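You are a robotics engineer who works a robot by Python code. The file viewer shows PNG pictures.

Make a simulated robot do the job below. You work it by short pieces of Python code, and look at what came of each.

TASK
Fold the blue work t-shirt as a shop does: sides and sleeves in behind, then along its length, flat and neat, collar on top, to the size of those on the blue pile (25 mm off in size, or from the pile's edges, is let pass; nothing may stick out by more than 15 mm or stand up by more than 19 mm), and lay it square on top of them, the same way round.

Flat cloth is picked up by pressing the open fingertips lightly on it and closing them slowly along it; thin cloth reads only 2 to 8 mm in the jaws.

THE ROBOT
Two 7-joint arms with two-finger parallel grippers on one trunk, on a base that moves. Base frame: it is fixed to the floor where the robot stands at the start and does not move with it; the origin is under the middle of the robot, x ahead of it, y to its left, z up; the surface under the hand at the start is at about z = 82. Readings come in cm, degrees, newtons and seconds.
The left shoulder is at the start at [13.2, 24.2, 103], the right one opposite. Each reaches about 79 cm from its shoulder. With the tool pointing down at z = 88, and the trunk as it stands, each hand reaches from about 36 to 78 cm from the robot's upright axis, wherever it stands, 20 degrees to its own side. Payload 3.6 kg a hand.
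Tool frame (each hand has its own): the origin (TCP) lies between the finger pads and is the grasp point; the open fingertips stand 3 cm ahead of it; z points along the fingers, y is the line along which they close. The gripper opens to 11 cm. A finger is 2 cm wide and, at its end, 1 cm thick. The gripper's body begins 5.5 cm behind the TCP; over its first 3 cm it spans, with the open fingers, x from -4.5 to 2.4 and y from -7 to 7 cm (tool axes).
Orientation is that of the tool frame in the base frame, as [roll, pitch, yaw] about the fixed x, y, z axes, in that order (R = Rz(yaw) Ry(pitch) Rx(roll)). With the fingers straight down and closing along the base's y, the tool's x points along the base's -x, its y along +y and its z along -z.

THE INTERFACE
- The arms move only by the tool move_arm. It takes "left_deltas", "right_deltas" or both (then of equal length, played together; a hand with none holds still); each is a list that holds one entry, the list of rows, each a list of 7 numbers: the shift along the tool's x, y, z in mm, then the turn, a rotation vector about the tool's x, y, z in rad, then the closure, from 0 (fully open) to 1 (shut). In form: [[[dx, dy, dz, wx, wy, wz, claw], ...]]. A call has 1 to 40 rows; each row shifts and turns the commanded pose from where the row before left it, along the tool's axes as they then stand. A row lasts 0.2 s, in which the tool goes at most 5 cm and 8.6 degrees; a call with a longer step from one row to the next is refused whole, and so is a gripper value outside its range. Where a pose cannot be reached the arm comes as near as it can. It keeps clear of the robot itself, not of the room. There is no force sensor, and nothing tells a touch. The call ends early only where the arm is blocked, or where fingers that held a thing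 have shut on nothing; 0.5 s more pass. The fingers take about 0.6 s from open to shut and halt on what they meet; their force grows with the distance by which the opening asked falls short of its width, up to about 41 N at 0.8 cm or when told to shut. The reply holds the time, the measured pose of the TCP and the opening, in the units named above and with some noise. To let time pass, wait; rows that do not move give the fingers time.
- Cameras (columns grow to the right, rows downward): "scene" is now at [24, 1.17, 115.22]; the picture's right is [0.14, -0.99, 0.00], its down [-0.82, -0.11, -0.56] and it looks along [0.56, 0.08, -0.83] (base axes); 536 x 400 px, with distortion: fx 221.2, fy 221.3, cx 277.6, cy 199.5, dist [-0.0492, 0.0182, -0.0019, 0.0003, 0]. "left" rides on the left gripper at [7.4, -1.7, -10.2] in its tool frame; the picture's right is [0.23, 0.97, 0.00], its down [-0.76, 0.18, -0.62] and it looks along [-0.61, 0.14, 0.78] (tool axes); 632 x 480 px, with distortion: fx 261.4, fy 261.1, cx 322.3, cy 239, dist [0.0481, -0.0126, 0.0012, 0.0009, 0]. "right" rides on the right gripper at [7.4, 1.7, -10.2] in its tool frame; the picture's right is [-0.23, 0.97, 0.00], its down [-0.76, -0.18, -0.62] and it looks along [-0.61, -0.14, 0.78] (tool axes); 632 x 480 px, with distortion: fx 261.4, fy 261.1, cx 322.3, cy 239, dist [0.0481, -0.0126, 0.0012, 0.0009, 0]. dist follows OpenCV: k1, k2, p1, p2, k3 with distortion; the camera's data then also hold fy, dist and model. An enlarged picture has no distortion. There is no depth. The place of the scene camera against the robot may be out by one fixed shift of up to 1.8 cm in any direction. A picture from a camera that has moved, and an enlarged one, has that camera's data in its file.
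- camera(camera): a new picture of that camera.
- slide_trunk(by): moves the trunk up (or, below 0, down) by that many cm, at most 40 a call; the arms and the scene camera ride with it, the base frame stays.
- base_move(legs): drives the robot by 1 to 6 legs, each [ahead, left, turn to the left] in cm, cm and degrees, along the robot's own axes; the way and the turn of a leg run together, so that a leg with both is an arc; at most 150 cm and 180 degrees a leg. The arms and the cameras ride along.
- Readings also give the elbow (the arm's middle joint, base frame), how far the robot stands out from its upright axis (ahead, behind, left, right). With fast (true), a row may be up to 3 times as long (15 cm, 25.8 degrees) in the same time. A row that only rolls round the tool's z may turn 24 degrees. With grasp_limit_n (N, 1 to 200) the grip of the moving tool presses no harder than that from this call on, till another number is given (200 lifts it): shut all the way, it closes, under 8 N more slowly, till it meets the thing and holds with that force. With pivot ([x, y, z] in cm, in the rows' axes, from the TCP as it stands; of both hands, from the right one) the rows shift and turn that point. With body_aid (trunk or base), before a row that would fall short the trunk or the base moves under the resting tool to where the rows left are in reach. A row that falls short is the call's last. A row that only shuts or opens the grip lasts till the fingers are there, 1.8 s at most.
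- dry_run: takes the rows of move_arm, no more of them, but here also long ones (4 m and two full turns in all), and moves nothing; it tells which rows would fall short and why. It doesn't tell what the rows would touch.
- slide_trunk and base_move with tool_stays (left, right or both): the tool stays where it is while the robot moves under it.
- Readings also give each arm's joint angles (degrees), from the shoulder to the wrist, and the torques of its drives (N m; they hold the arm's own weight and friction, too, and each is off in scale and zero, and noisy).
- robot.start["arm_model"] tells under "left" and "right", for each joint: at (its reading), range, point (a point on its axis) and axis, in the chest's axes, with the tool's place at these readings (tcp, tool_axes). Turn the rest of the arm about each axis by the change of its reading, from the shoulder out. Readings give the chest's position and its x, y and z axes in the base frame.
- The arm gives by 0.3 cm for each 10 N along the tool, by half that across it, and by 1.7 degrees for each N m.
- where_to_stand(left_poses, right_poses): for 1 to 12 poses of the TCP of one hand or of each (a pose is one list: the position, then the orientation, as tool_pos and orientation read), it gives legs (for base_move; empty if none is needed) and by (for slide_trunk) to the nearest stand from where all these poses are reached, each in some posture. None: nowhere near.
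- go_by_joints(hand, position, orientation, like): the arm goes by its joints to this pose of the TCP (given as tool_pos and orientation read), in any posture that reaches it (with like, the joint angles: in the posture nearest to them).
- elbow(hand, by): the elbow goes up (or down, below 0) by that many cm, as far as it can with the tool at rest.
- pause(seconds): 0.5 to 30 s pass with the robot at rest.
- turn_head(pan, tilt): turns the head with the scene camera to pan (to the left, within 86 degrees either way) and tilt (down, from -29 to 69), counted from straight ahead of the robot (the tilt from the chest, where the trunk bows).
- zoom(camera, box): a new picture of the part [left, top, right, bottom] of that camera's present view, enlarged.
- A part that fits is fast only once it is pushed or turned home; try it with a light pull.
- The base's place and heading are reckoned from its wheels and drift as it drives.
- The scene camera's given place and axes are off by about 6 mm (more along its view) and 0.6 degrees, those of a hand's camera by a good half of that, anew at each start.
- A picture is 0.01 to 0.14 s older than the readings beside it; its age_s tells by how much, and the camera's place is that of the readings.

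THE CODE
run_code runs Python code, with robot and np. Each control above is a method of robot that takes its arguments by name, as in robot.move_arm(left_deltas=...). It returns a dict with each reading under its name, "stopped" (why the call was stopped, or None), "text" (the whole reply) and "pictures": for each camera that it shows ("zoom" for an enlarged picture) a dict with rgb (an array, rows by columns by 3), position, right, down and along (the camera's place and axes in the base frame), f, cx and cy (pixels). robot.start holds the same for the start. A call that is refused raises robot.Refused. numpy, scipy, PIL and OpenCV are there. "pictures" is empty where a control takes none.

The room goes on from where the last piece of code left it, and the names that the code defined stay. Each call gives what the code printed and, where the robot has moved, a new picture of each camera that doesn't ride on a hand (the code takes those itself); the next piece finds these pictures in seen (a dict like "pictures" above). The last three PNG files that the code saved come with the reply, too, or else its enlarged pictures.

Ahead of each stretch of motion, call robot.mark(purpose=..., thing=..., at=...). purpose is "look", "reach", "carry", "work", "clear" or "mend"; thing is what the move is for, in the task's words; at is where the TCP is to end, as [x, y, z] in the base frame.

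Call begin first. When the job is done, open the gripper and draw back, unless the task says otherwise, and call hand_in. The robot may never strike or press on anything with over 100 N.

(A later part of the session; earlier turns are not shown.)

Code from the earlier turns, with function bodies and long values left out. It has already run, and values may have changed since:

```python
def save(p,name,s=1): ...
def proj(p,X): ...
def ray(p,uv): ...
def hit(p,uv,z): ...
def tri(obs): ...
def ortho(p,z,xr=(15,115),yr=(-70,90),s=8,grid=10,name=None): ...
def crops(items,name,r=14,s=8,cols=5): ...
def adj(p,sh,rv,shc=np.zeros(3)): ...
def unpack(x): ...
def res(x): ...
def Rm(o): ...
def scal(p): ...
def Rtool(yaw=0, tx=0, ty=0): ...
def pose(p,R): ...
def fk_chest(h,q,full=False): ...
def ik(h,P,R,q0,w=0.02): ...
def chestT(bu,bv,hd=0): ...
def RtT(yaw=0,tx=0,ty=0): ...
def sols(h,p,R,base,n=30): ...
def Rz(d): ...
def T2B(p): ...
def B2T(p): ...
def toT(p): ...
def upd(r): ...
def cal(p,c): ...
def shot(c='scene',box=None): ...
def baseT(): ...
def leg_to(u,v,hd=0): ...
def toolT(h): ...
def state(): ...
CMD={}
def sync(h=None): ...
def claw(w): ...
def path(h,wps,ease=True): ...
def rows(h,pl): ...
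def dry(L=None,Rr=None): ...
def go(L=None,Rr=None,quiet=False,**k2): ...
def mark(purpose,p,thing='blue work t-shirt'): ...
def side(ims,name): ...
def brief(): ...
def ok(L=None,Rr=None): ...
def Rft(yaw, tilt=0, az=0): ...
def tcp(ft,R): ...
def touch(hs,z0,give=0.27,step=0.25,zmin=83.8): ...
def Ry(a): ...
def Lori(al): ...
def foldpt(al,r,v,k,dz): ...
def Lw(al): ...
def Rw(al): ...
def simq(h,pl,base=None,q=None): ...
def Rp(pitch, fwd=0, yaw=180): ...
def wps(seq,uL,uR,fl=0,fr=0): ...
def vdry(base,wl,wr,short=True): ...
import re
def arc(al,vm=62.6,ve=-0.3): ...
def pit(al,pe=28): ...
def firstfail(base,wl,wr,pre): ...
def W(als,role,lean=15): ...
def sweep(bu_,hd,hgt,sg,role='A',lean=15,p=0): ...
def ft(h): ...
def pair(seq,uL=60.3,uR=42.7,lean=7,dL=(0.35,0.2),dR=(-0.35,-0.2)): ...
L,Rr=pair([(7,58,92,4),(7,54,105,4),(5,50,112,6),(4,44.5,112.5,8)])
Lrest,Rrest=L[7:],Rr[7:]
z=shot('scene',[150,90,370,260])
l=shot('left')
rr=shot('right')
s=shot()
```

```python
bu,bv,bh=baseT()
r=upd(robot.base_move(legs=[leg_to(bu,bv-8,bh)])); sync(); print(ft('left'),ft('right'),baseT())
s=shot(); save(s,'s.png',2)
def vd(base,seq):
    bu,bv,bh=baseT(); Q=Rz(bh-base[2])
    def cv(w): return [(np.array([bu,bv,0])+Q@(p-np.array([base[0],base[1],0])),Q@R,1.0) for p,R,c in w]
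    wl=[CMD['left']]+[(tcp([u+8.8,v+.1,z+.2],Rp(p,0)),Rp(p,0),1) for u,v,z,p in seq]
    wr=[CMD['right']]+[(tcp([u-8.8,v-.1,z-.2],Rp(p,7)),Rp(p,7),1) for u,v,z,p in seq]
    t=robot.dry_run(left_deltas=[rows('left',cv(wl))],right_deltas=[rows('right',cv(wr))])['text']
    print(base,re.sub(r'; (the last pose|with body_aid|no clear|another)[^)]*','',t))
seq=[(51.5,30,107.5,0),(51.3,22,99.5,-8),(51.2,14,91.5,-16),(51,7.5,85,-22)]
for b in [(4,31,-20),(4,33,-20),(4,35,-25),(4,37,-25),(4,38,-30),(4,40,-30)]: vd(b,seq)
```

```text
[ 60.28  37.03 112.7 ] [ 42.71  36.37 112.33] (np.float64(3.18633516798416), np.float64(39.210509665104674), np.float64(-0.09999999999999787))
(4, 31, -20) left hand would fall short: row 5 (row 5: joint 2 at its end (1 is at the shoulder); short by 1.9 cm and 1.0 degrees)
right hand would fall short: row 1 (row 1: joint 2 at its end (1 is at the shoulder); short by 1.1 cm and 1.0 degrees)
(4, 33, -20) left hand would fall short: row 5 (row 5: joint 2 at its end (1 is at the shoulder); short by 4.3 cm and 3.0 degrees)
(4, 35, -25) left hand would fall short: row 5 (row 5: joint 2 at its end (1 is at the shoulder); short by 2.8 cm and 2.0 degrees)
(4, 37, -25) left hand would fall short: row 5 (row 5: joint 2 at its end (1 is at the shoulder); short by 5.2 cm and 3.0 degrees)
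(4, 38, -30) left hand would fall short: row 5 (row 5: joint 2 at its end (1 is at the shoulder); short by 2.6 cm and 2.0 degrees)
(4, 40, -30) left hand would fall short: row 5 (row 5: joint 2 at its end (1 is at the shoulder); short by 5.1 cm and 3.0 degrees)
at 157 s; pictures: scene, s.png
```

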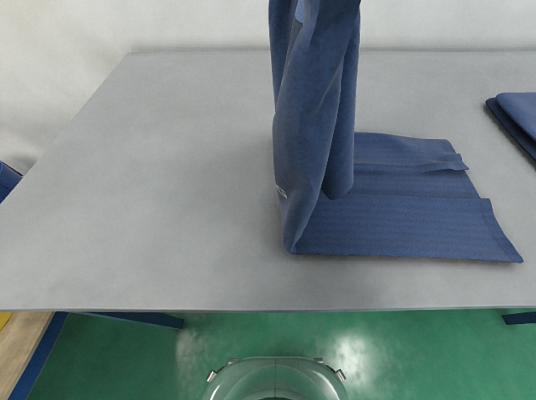

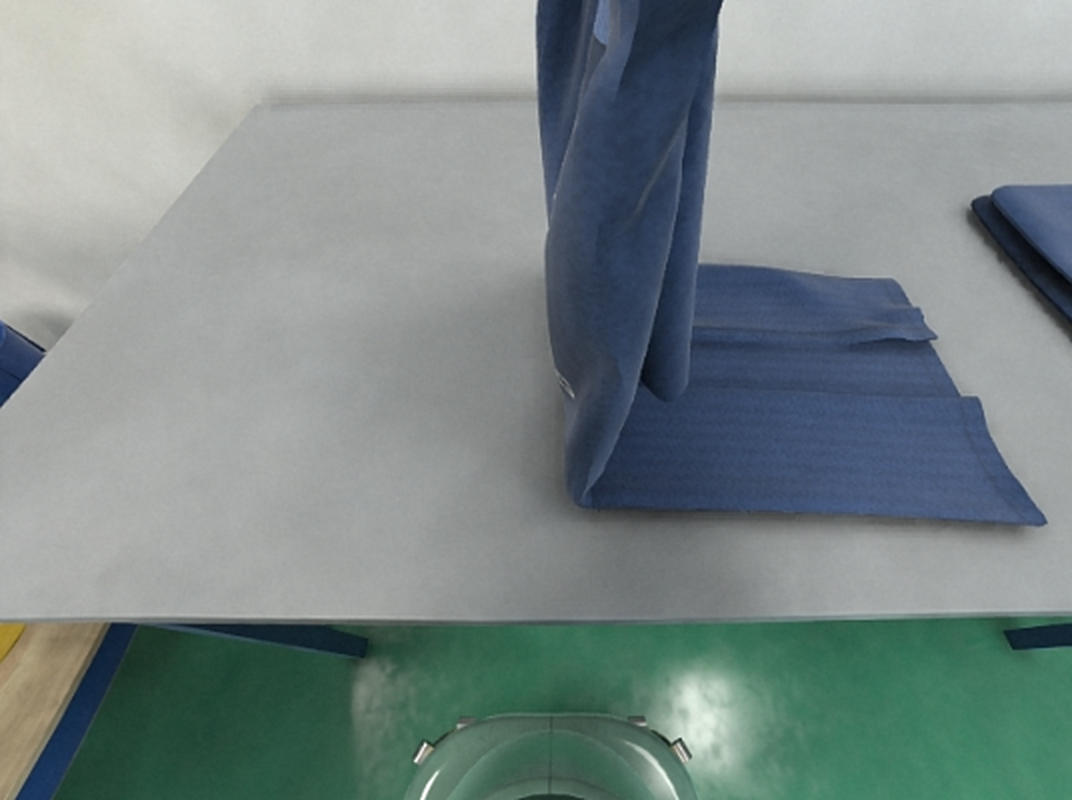

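```python
seq=[(51.5,30,107.5,0),(51.3,22,99.5,-6),(51.2,14,91.5,-12),(51,7.5,85,-15)]
for b in [(4,33.5,-25),(4,34.3,-25),(4,36.5,-29)]: vd(b,seq)
```

```text
(4, 33.5, -25) right hand would fall short: row 1 (row 1: the arm would meet the robot's body; short by 1.3 cm and 2.0 degrees)
(4, 34.3, -25) right hand would fall short: row 1 (row 1: joint 2 at its end (1 is at the shoulder); short by 0.6 cm and 1.0 degrees)
(4, 36.5, -29) right hand would fall short: row 1 (row 1: joint 2 at its end (1 is at the shoulder); short by 0.8 cm and 1.0 degrees)
at 160 s; pictures: scene
```

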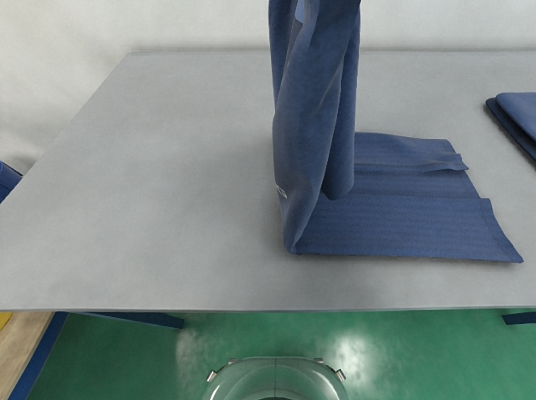

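```python
seq=[(51.5,30,107.5,0),(51.3,22,99.5,-6),(51.2,14,91.5,-10),(51,7.5,85,-10)]
vd((3.7,35.8,-25),seq)
r=upd(robot.base_move(legs=[leg_to(3.7,35.8,-25)],tool_stays='both')); state(); sync(); print(ft('left'),ft('right'))
s=shot(); save(s,'s.png',2)
l=shot('left'); rr=shot('right'); side([l['rgb'],rr['rgb']],'h.png')
ortho(s,82.5,xr=(25,75),yr=(-15,70),s=14,grid=5,name='o0.png')
```

```text
(3.7, 35.8, -25) every row is in reach
left [ 60.2   37.4  115.67] z [ 0.01 -0.14 -0.99] x [1.   0.   0.01] w 0.32 q [157.0, 43.6, -101.8, 85.3, -104.4, 136.0, 20.3] tq [16.54, -5.24, 4.93, -2.17]
right [ 42.28  36.69 115.24] z [ 0.13 -0.14 -0.98] x [0.99 0.03 0.13] w 0.38 q [161.1, -22.5, -80.5, 57.7, -103.5, 136.4, 10.5] tq [7.51, 10.6, 3.94, -3.27]
base [  3.76  36.16 -24.7 ] chest [ 14.12  31.36 103.59] [0.728, -0.6095, -0.314] trunk [-14.9, 61.4] stopped None t 164.7
[ 60.23  36.98 112.7 ] [ 42.66  36.26 112.29]
at 165 s; pictures: scene, s.png, h.png, o0.png
```

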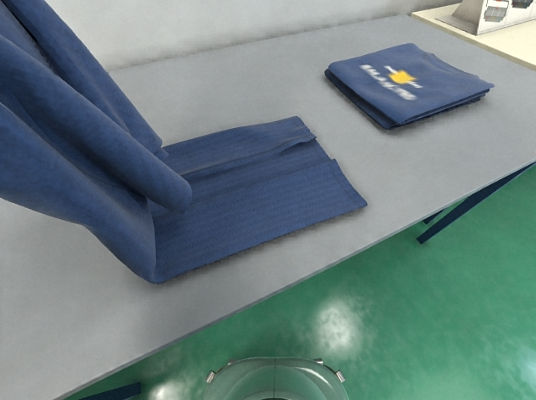

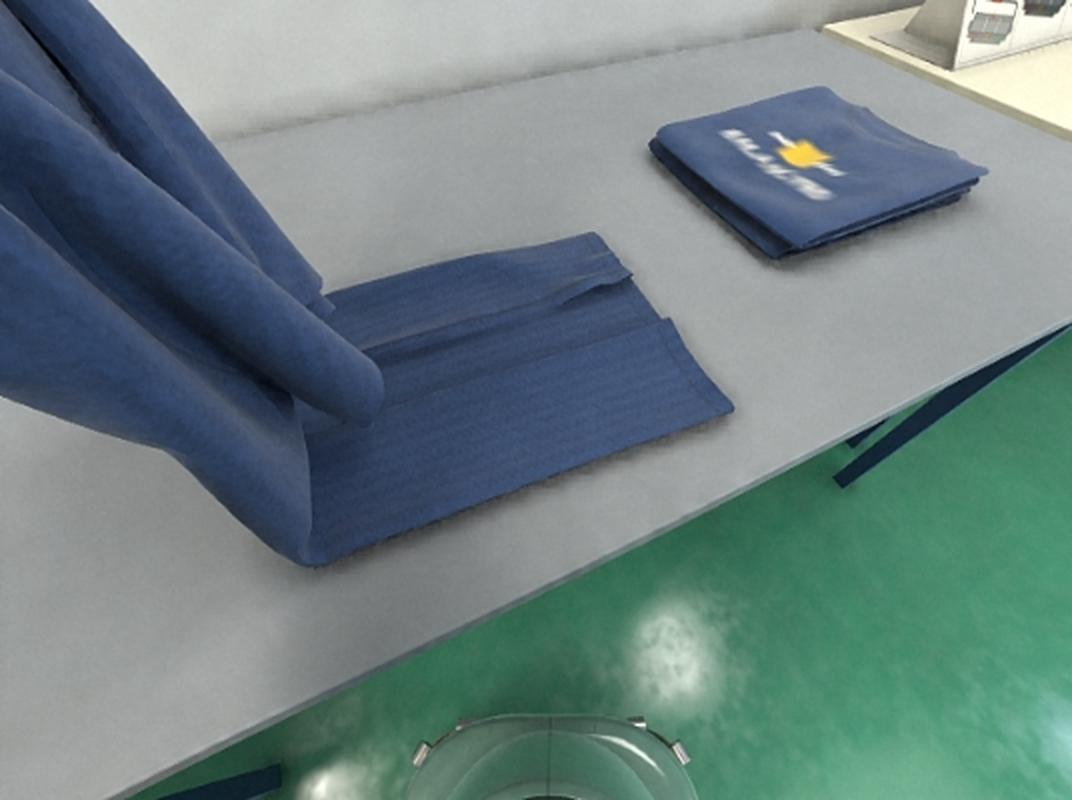

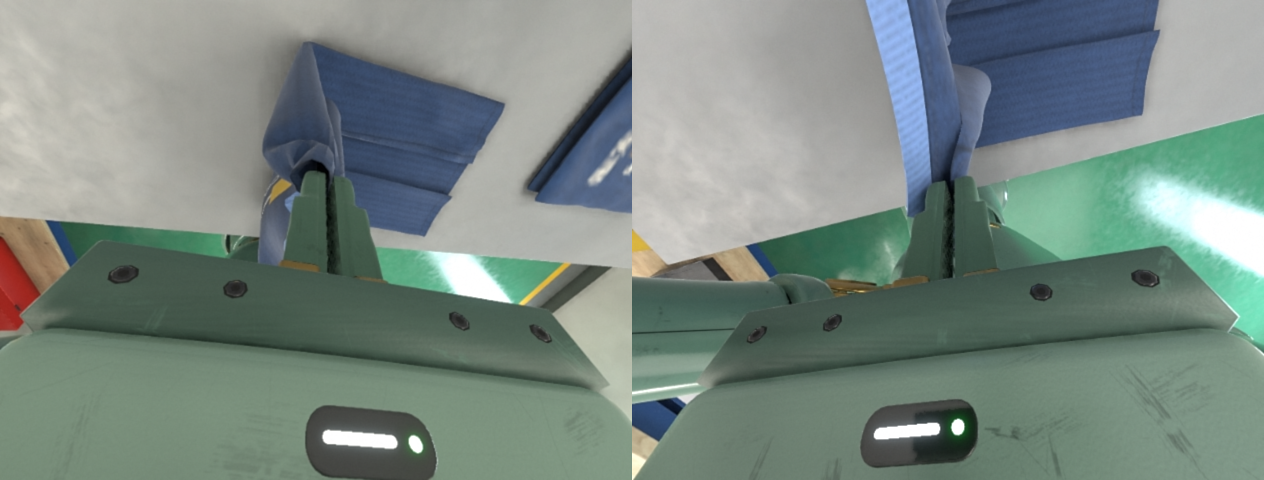

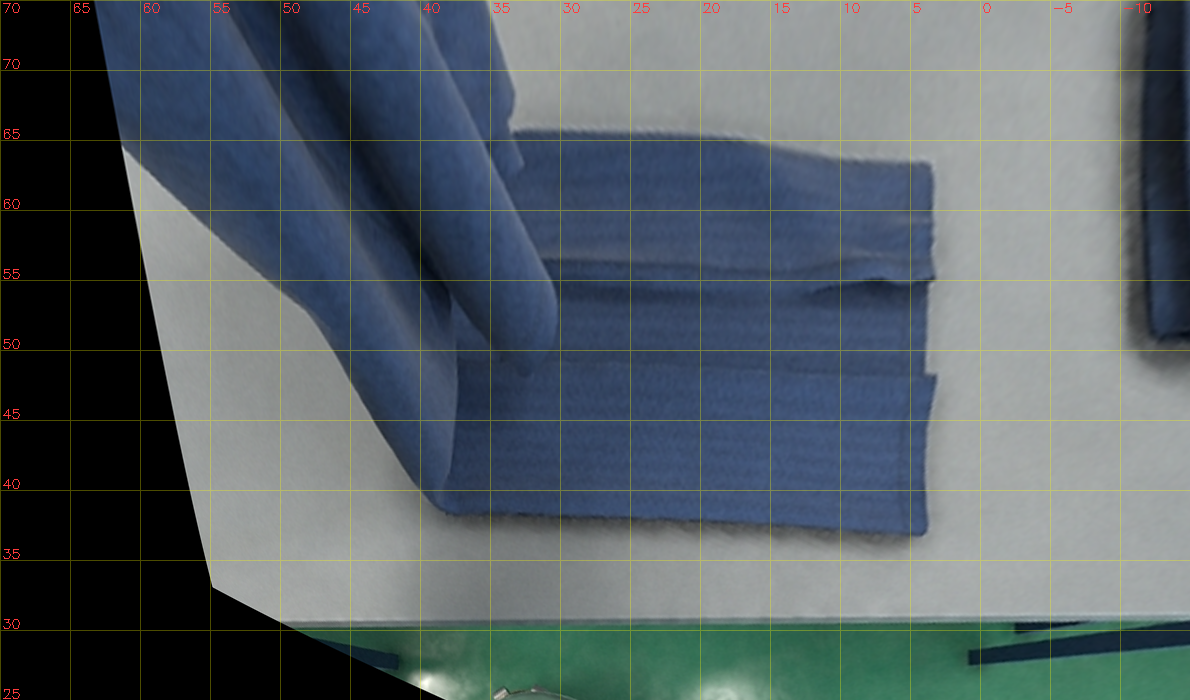

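```python
upd(robot.turn_head(pan=18,tilt=56))
s=shot(); save(s,'a.png',2)
def pair2(seq,sk=0.0,lean=7):
    L=path('left',[(n,tcp([u+8.8,v+0.35-sk*k,z+.2],Rp(p,0)),Rp(p,0),None) for n,u,v,z,p,k in seq])
    Rr=path('right',[(n,tcp([u-8.8,v-0.35+sk*k,z-.2],Rp(p,lean)),Rp(p,lean),None) for n,u,v,z,p,k in seq])
    return L,Rr
L,Rr=pair2([(6,51.5,30.5,108.5,2,.5),(7,51.3,22.5,100,-5,1)],sk=0.4)
assert ok(L,Rr); go(L,Rr,quiet=True); brief()
s=shot(); save(s,'s.png',2)
l=shot('left'); rr=shot('right'); side([l['rgb'],rr['rgb']],'h.png')
```

```text
l z=103.17 cmd=103.19 w=0.32 tq=[21.16, 1.32, 5.8, -1.73, -0.05, 0.1] | r z=102.72 cmd=102.77 w=0.38 tq=[12.13, 2.18, 5.71, -2.22, 0.21, 0.16]
at 170 s; pictures: scene, a.png, s.png, h.png
```

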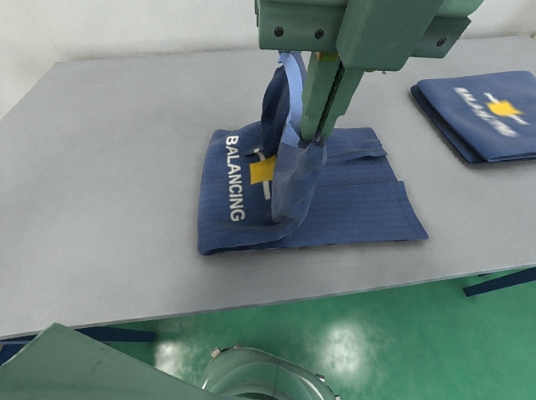

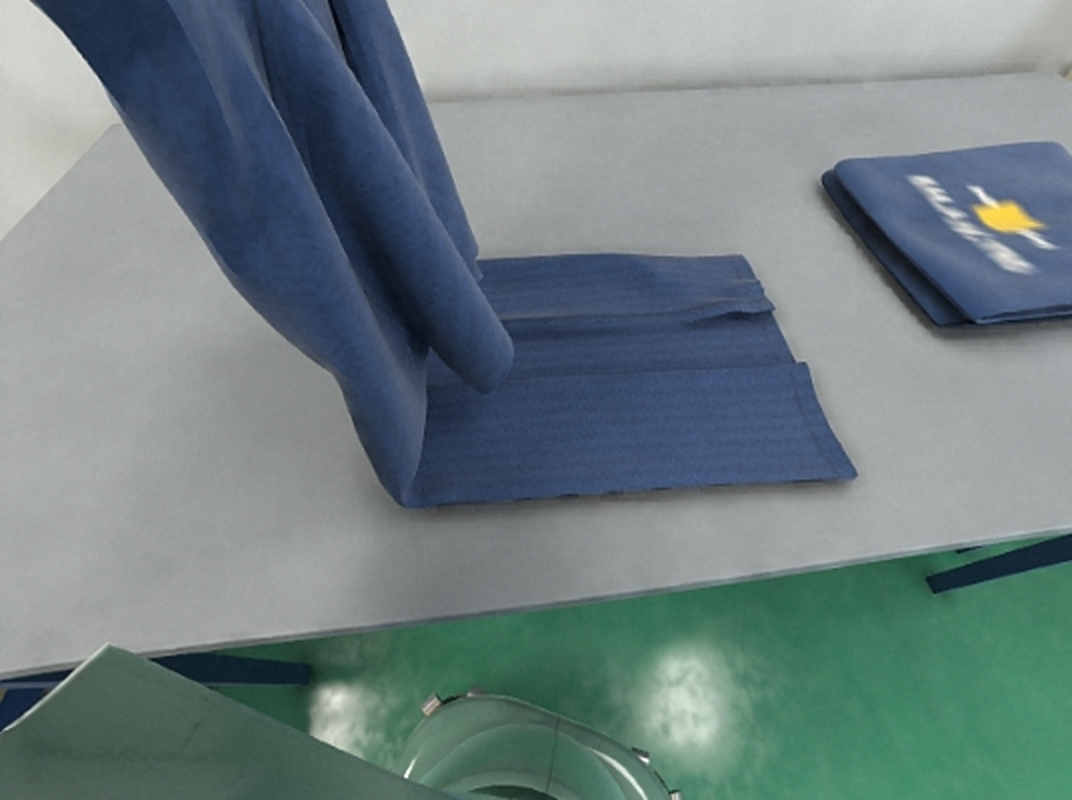

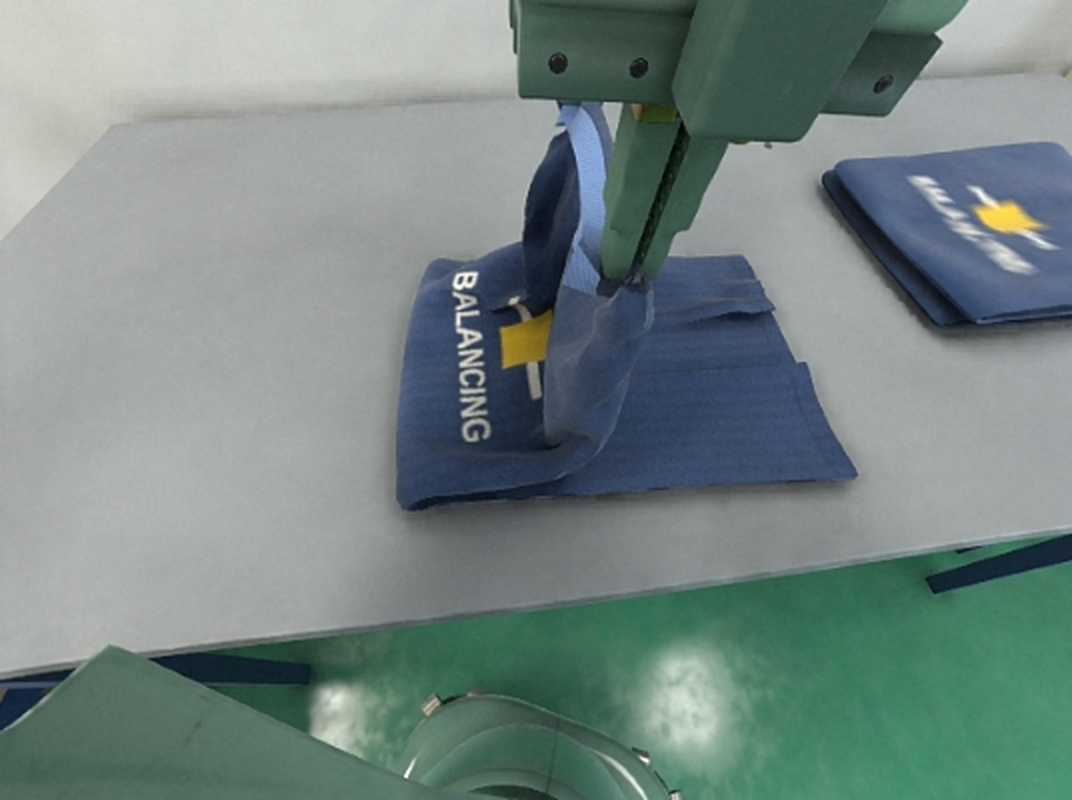

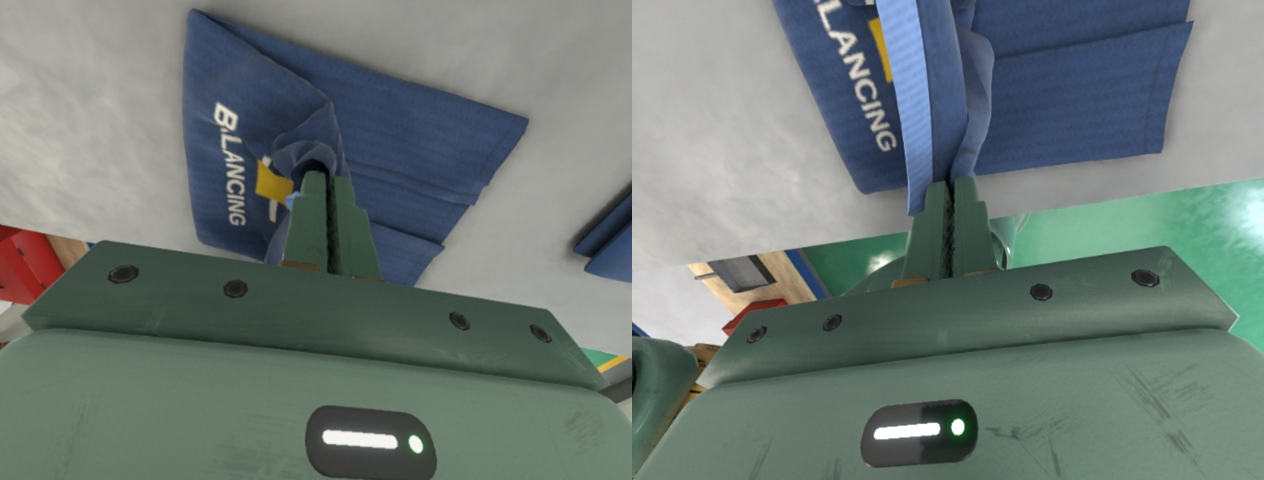

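```python
z=shot('scene',[180,50,400,270]); save(z,'s.png',2)
l=shot('left',[160,0,460,260]); save(l,'l.png',1.6)
ortho(shot('left'),83.5,xr=(32,72),yr=(-2,46),s=20,grid=2,name='o0.png')
```

```text
at 170 s; pictures: s.png, l.png, o0.png
```

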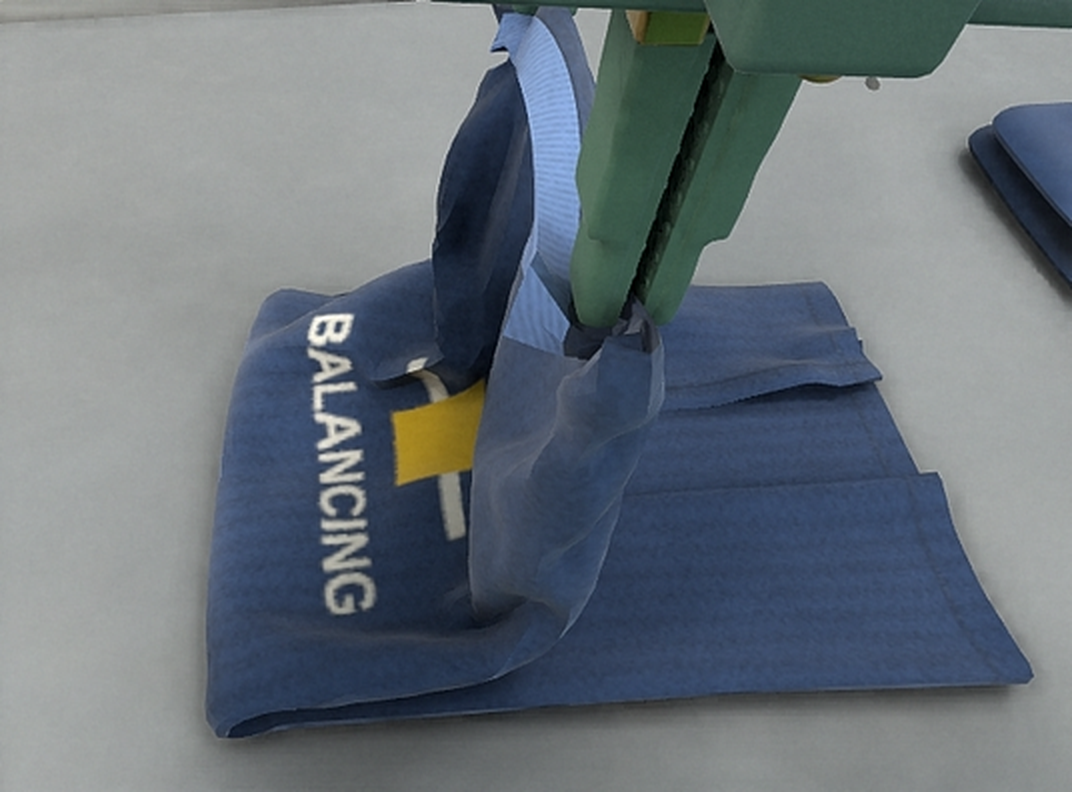

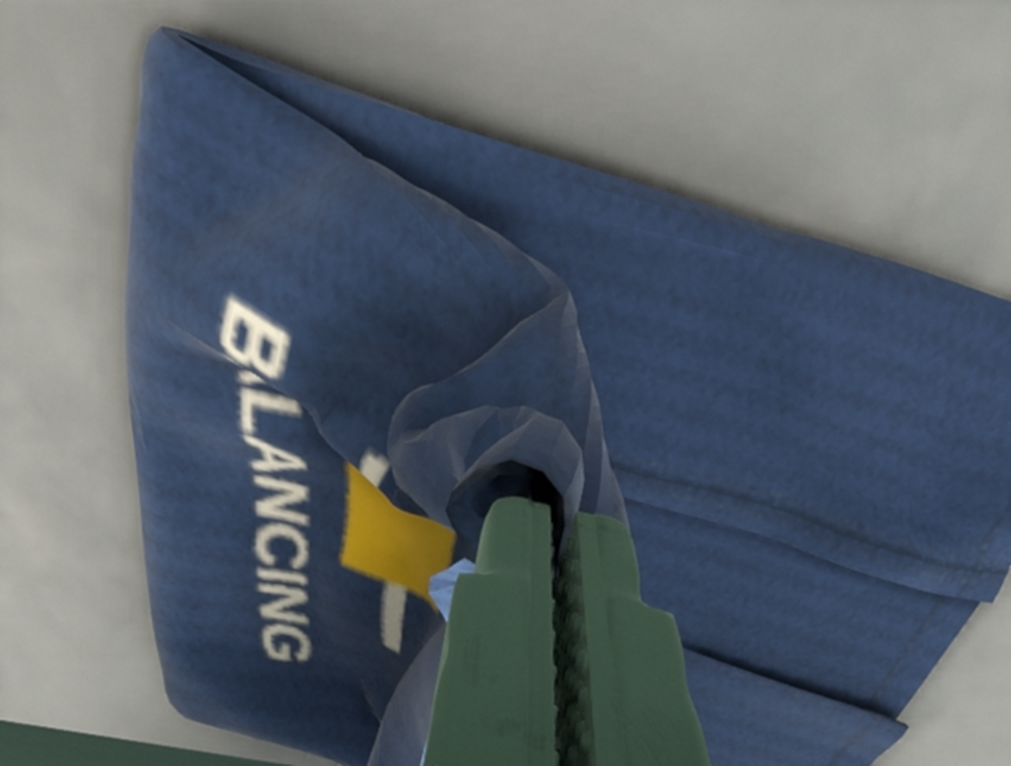

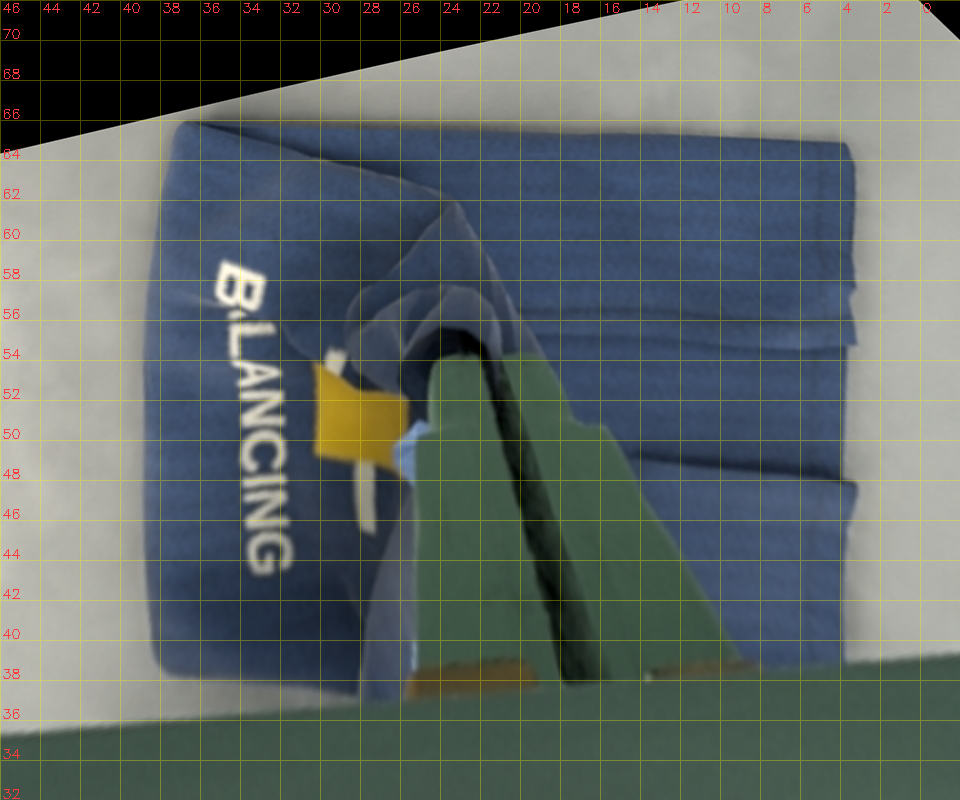

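```python
L,Rr=pair2([(7,51.3,14.5,97.5,-10,1)],sk=0.4)
assert ok(L,Rr); go(L,Rr,quiet=True); brief()
z=shot('scene',[180,50,460,280]); save(z,'s.png',2)
l=shot('left'); rr=shot('right'); side([l['rgb'],rr['rgb']],'h.png')
l=shot('left',[60,0,440,300]); save(l,'l.png',1.6)
```

```text
l z=100.66 cmd=100.65 w=0.32 tq=[23.27, 3.77, 4.53, -1.93, -0.04, 0.13] | r z=100.18 cmd=100.23 w=0.38 tq=[12.54, 1.01, 6.11, -1.45, 0.01, 0.08]
at 172 s; pictures: scene, s.png, h.png, l.png
```

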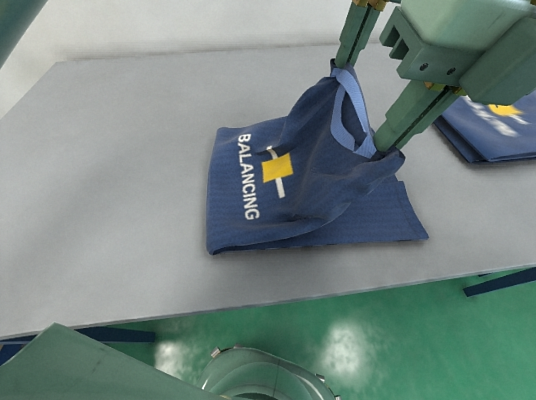

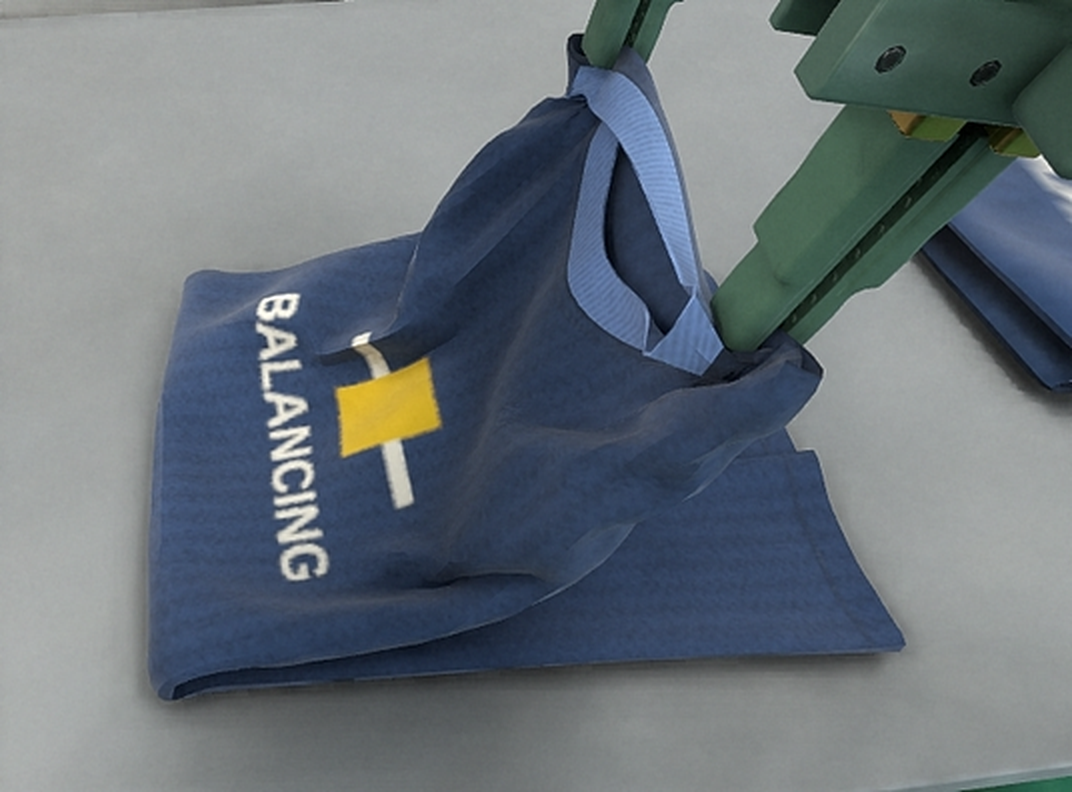

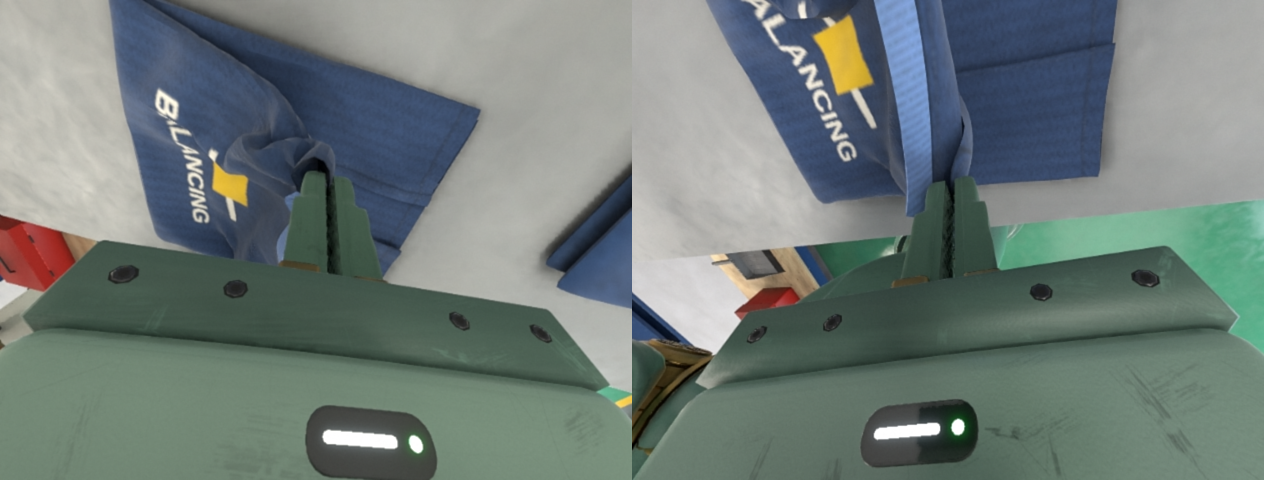

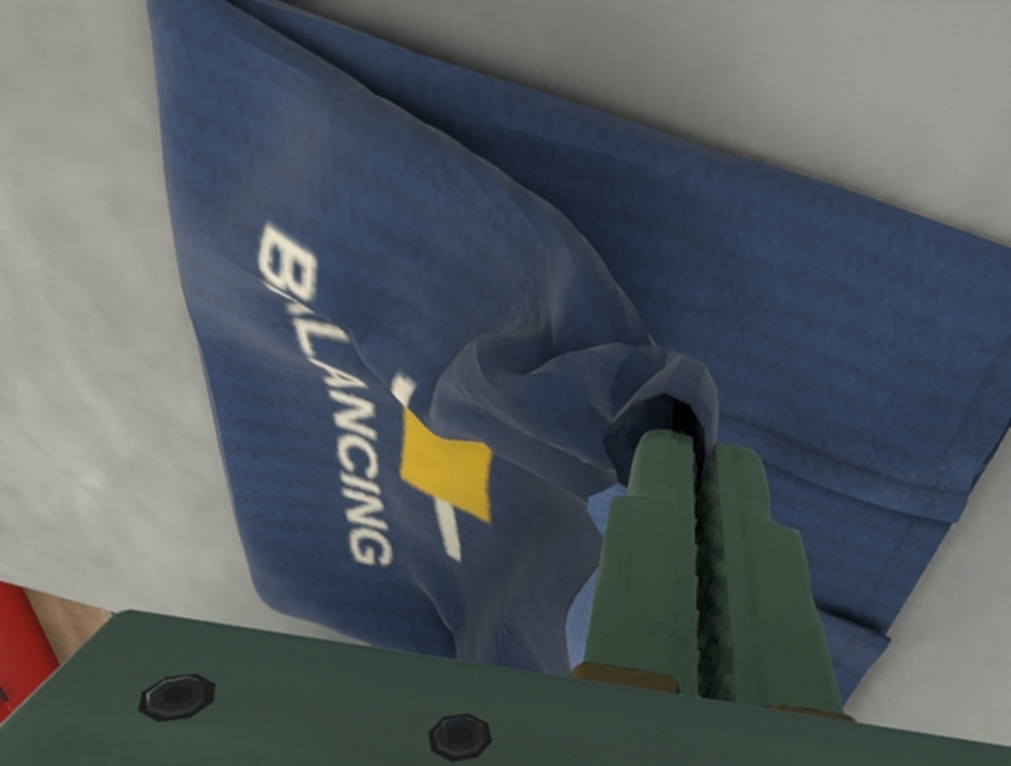

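```python
L,Rr=pair2([(5,51.2,10.8,91.5,-10,1),(5,51.1,8.5,85.3,-10,1)],sk=0.4)
dry(L,Rr); assert ok(L,Rr); go(L,Rr,quiet=True); brief()
z=shot('scene',[180,70,460,280]); save(z,'s.png',2)
l=shot('left'); rr=shot('right'); side([l['rgb'],rr['rgb']],'h.png')
ortho(shot(),83.5,xr=(32,72),yr=(-6,46),s=20,grid=2,name='o0.png')
```

```text
left_deltas 10 max step 14.6 0.0
right_deltas 10 max step 14.6 0.0
every row is in reach
l z=88.51 cmd=88.45 w=0.32 tq=[24.35, 2.93, 3.5, -1.42, -0.03, 0.14] | r z=87.99 cmd=88.03 w=0.38 tq=[13.16, 0.85, 6.46, 0.15, 0.11, -0.05]
at 174 s; pictures: scene, s.png, h.png, o0.png
```

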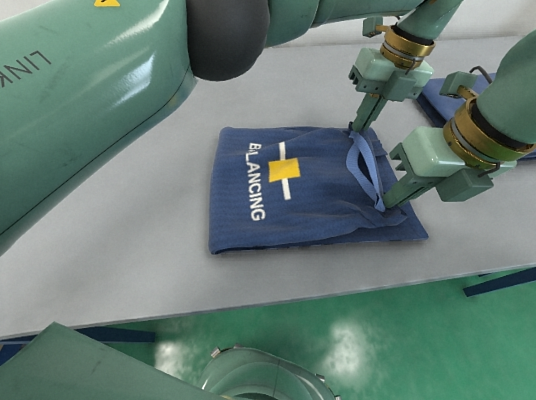

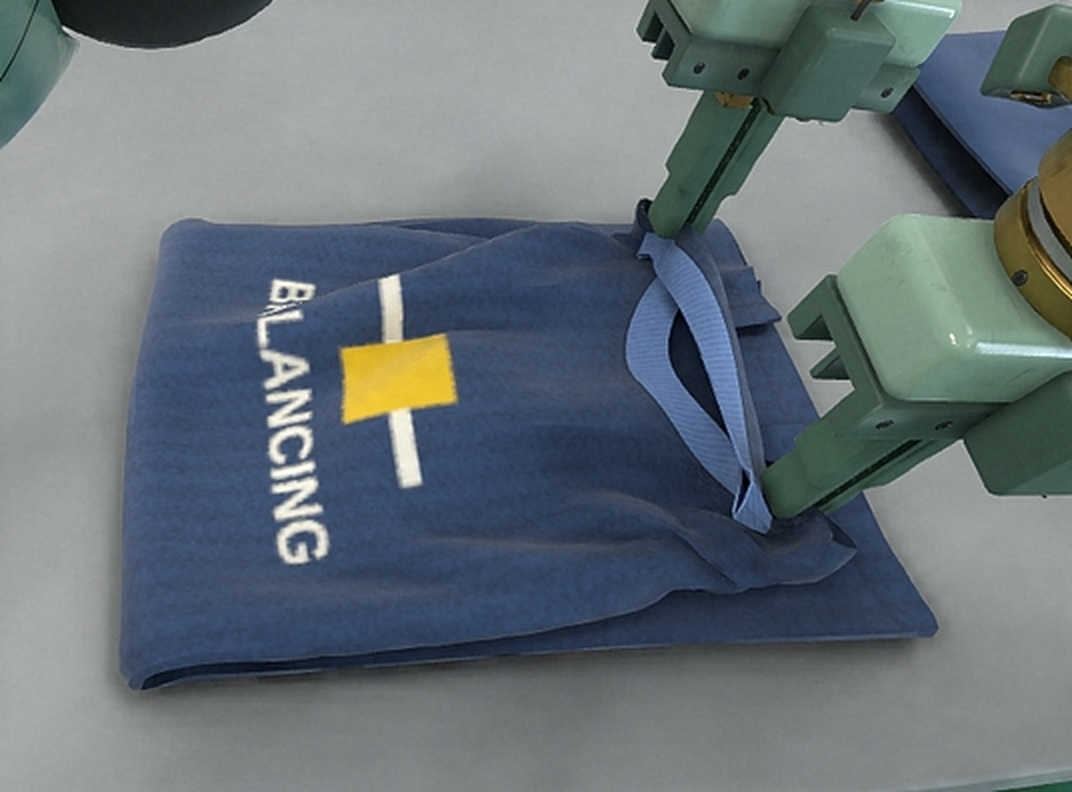

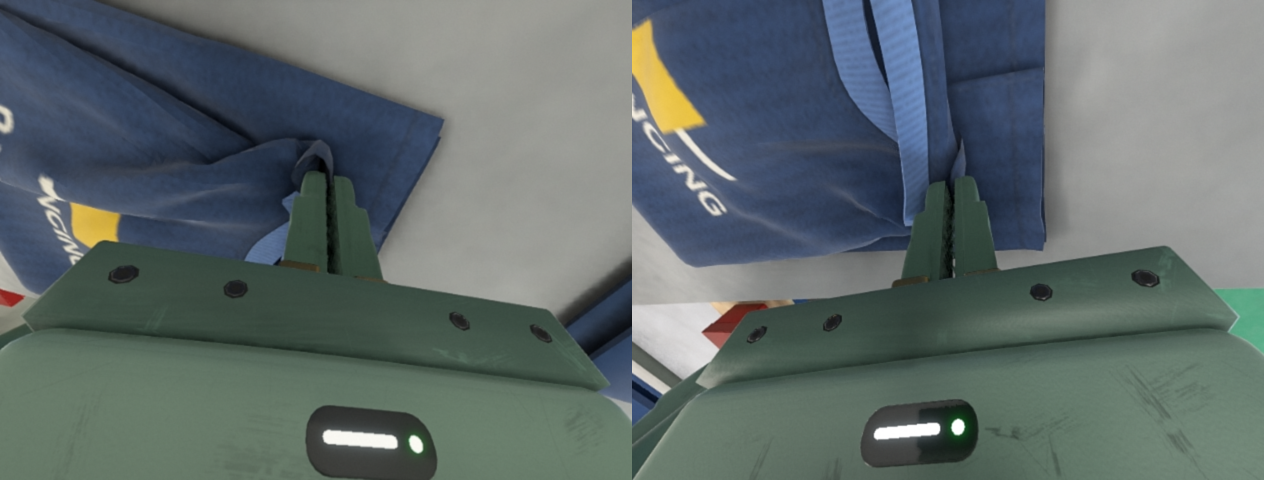

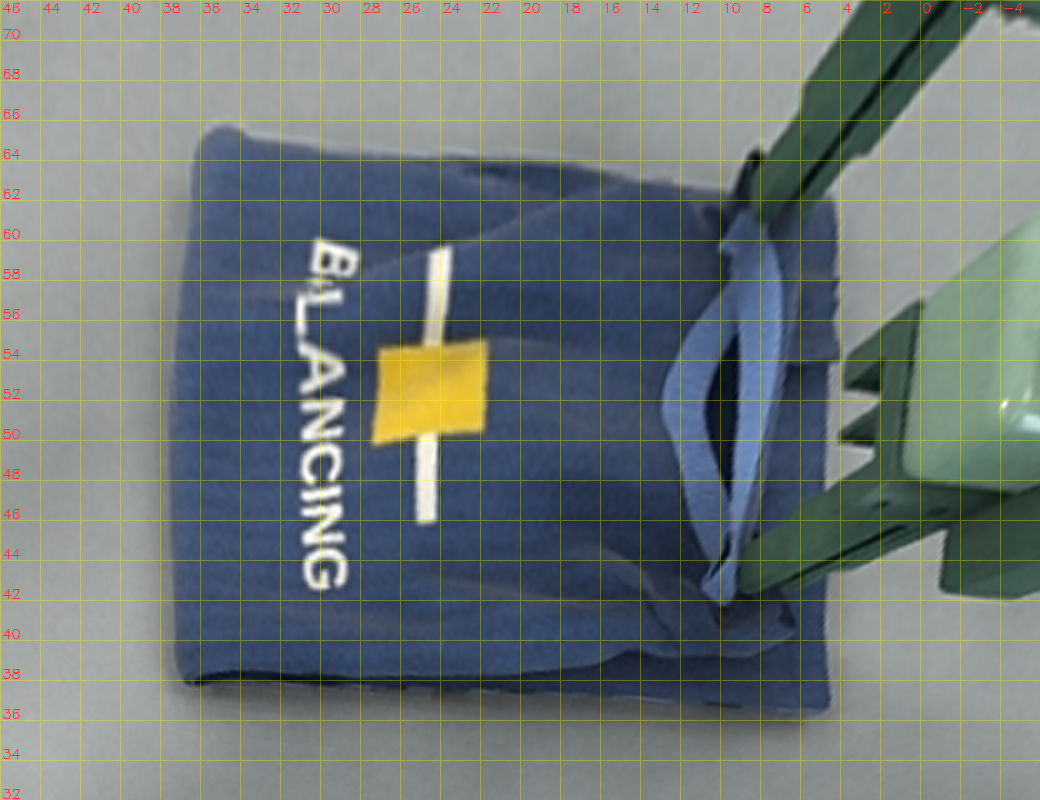

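```python
mark('clear',[51,12,91])
RF=Rp(0,0); RN=Rp(0,7)
fl,fr=ft('left'),ft('right')
L=path('left',[(2,tcp(fl+[0,-0.3,-0.5],CMD['left'][1]),None,claw(2.6)),(2,tcp(fl+[0,-0.5,3],CMD['left'][1]),None,claw(2.6)),(4,tcp([59.8,12.5,89.5],RF),RF,claw(1.6))])
Rr=path('right',[(2,tcp(fr+[0,-0.3,-0.5],CMD['right'][1]),None,claw(2.6)),(2,tcp(fr+[0,-0.5,3],CMD['right'][1]),None,claw(2.6)),(4,tcp([42.2,12.5,89.1],RN),RN,claw(1.6))])
assert ok(L,Rr); go(L,Rr,quiet=True); brief()
z=shot('scene',[190,90,460,280]); save(z,'s.png',2)
l=shot('left'); rr=shot('right'); side([l['rgb'],rr['rgb']],'h.png')
side([ortho(l,84,xr=(44,70),yr=(-2,24),s=24,grid=2),ortho(rr,84,xr=(32,58),yr=(-2,24),s=24,grid=2)],'o0.png')
```

```text
l z=92.52 cmd=92.50 w=1.53 tq=[23.85, 1.1, 5.6, -1.22, 0.07, 0.27] | r z=92.06 cmd=92.08 w=1.53 tq=[13.53, 0.92, 6.5, -0.82, -0.08, 0.08]
at 177 s; pictures: scene, s.png, h.png, o0.png
```

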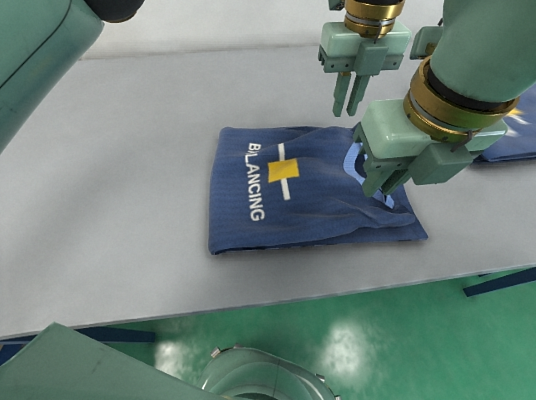

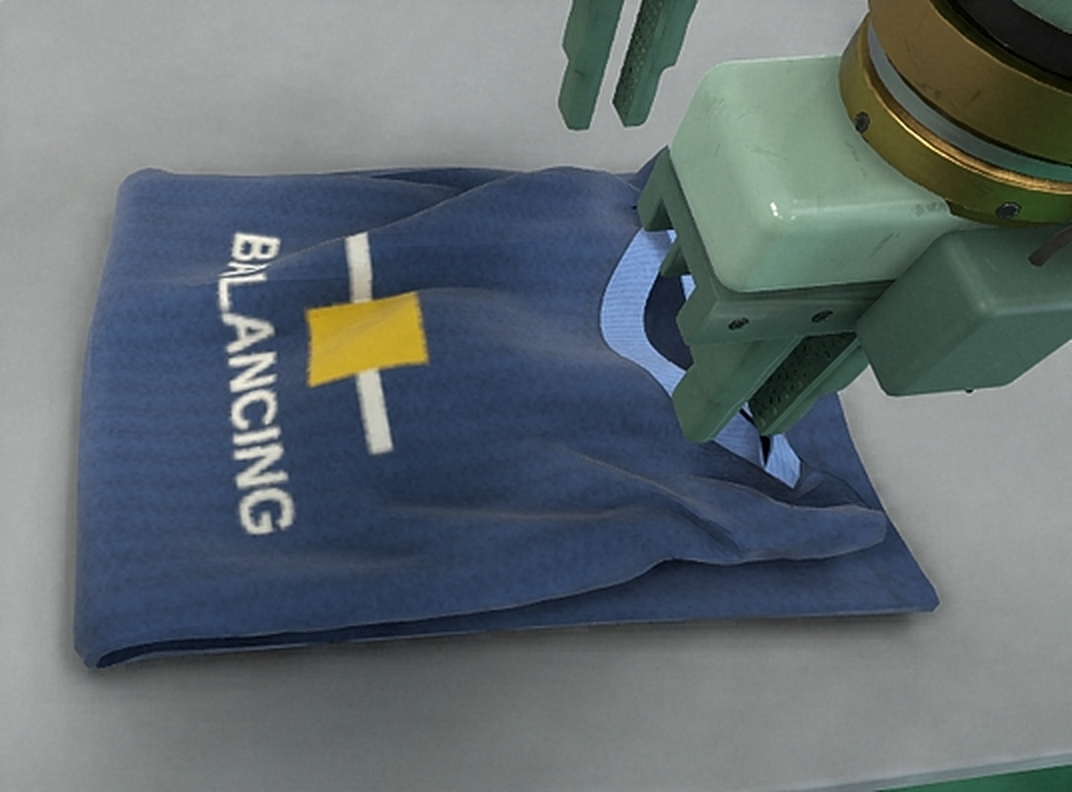

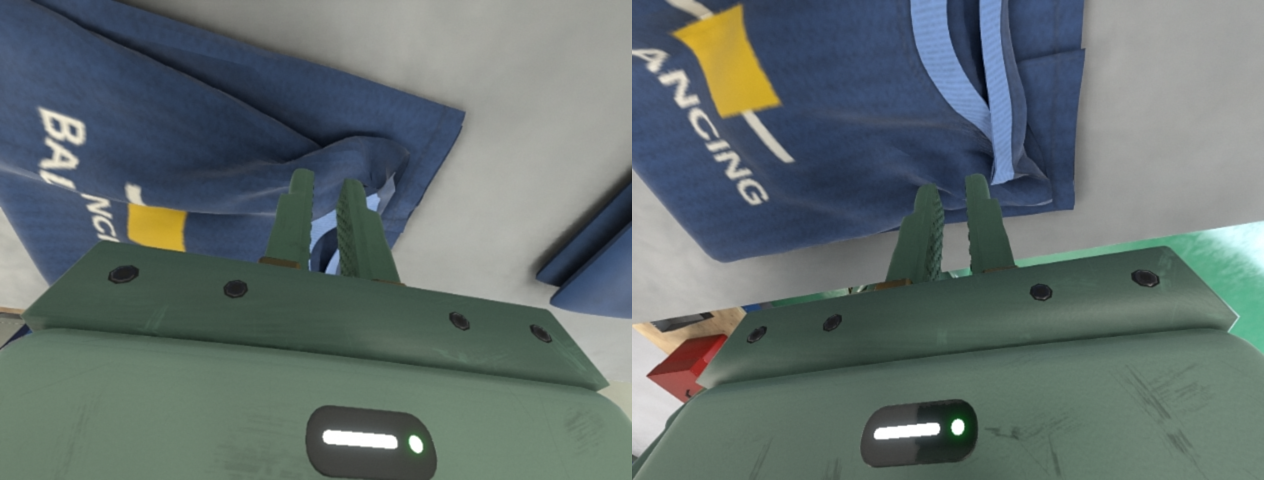

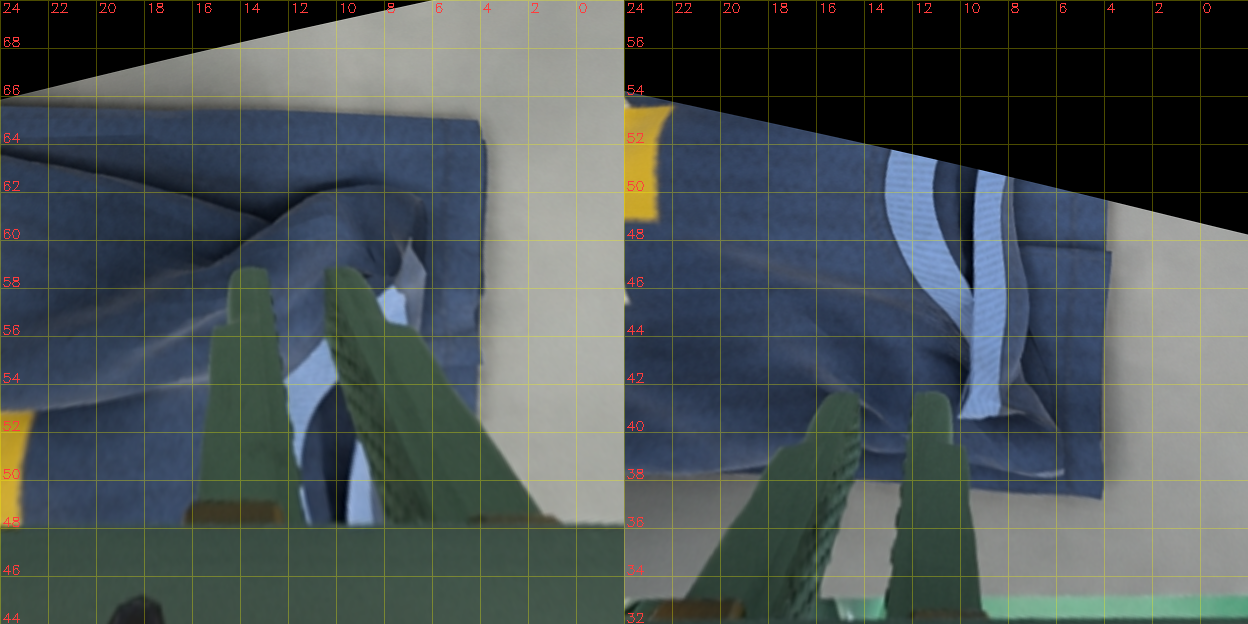

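```python
l=shot('left',[250,90,470,260]); save(l,'l.png',1.8)
rr=shot('right',[260,60,480,230]); save(rr,'r.png',1.8)
```

```text
at 177 s; pictures: l.png, r.png
```

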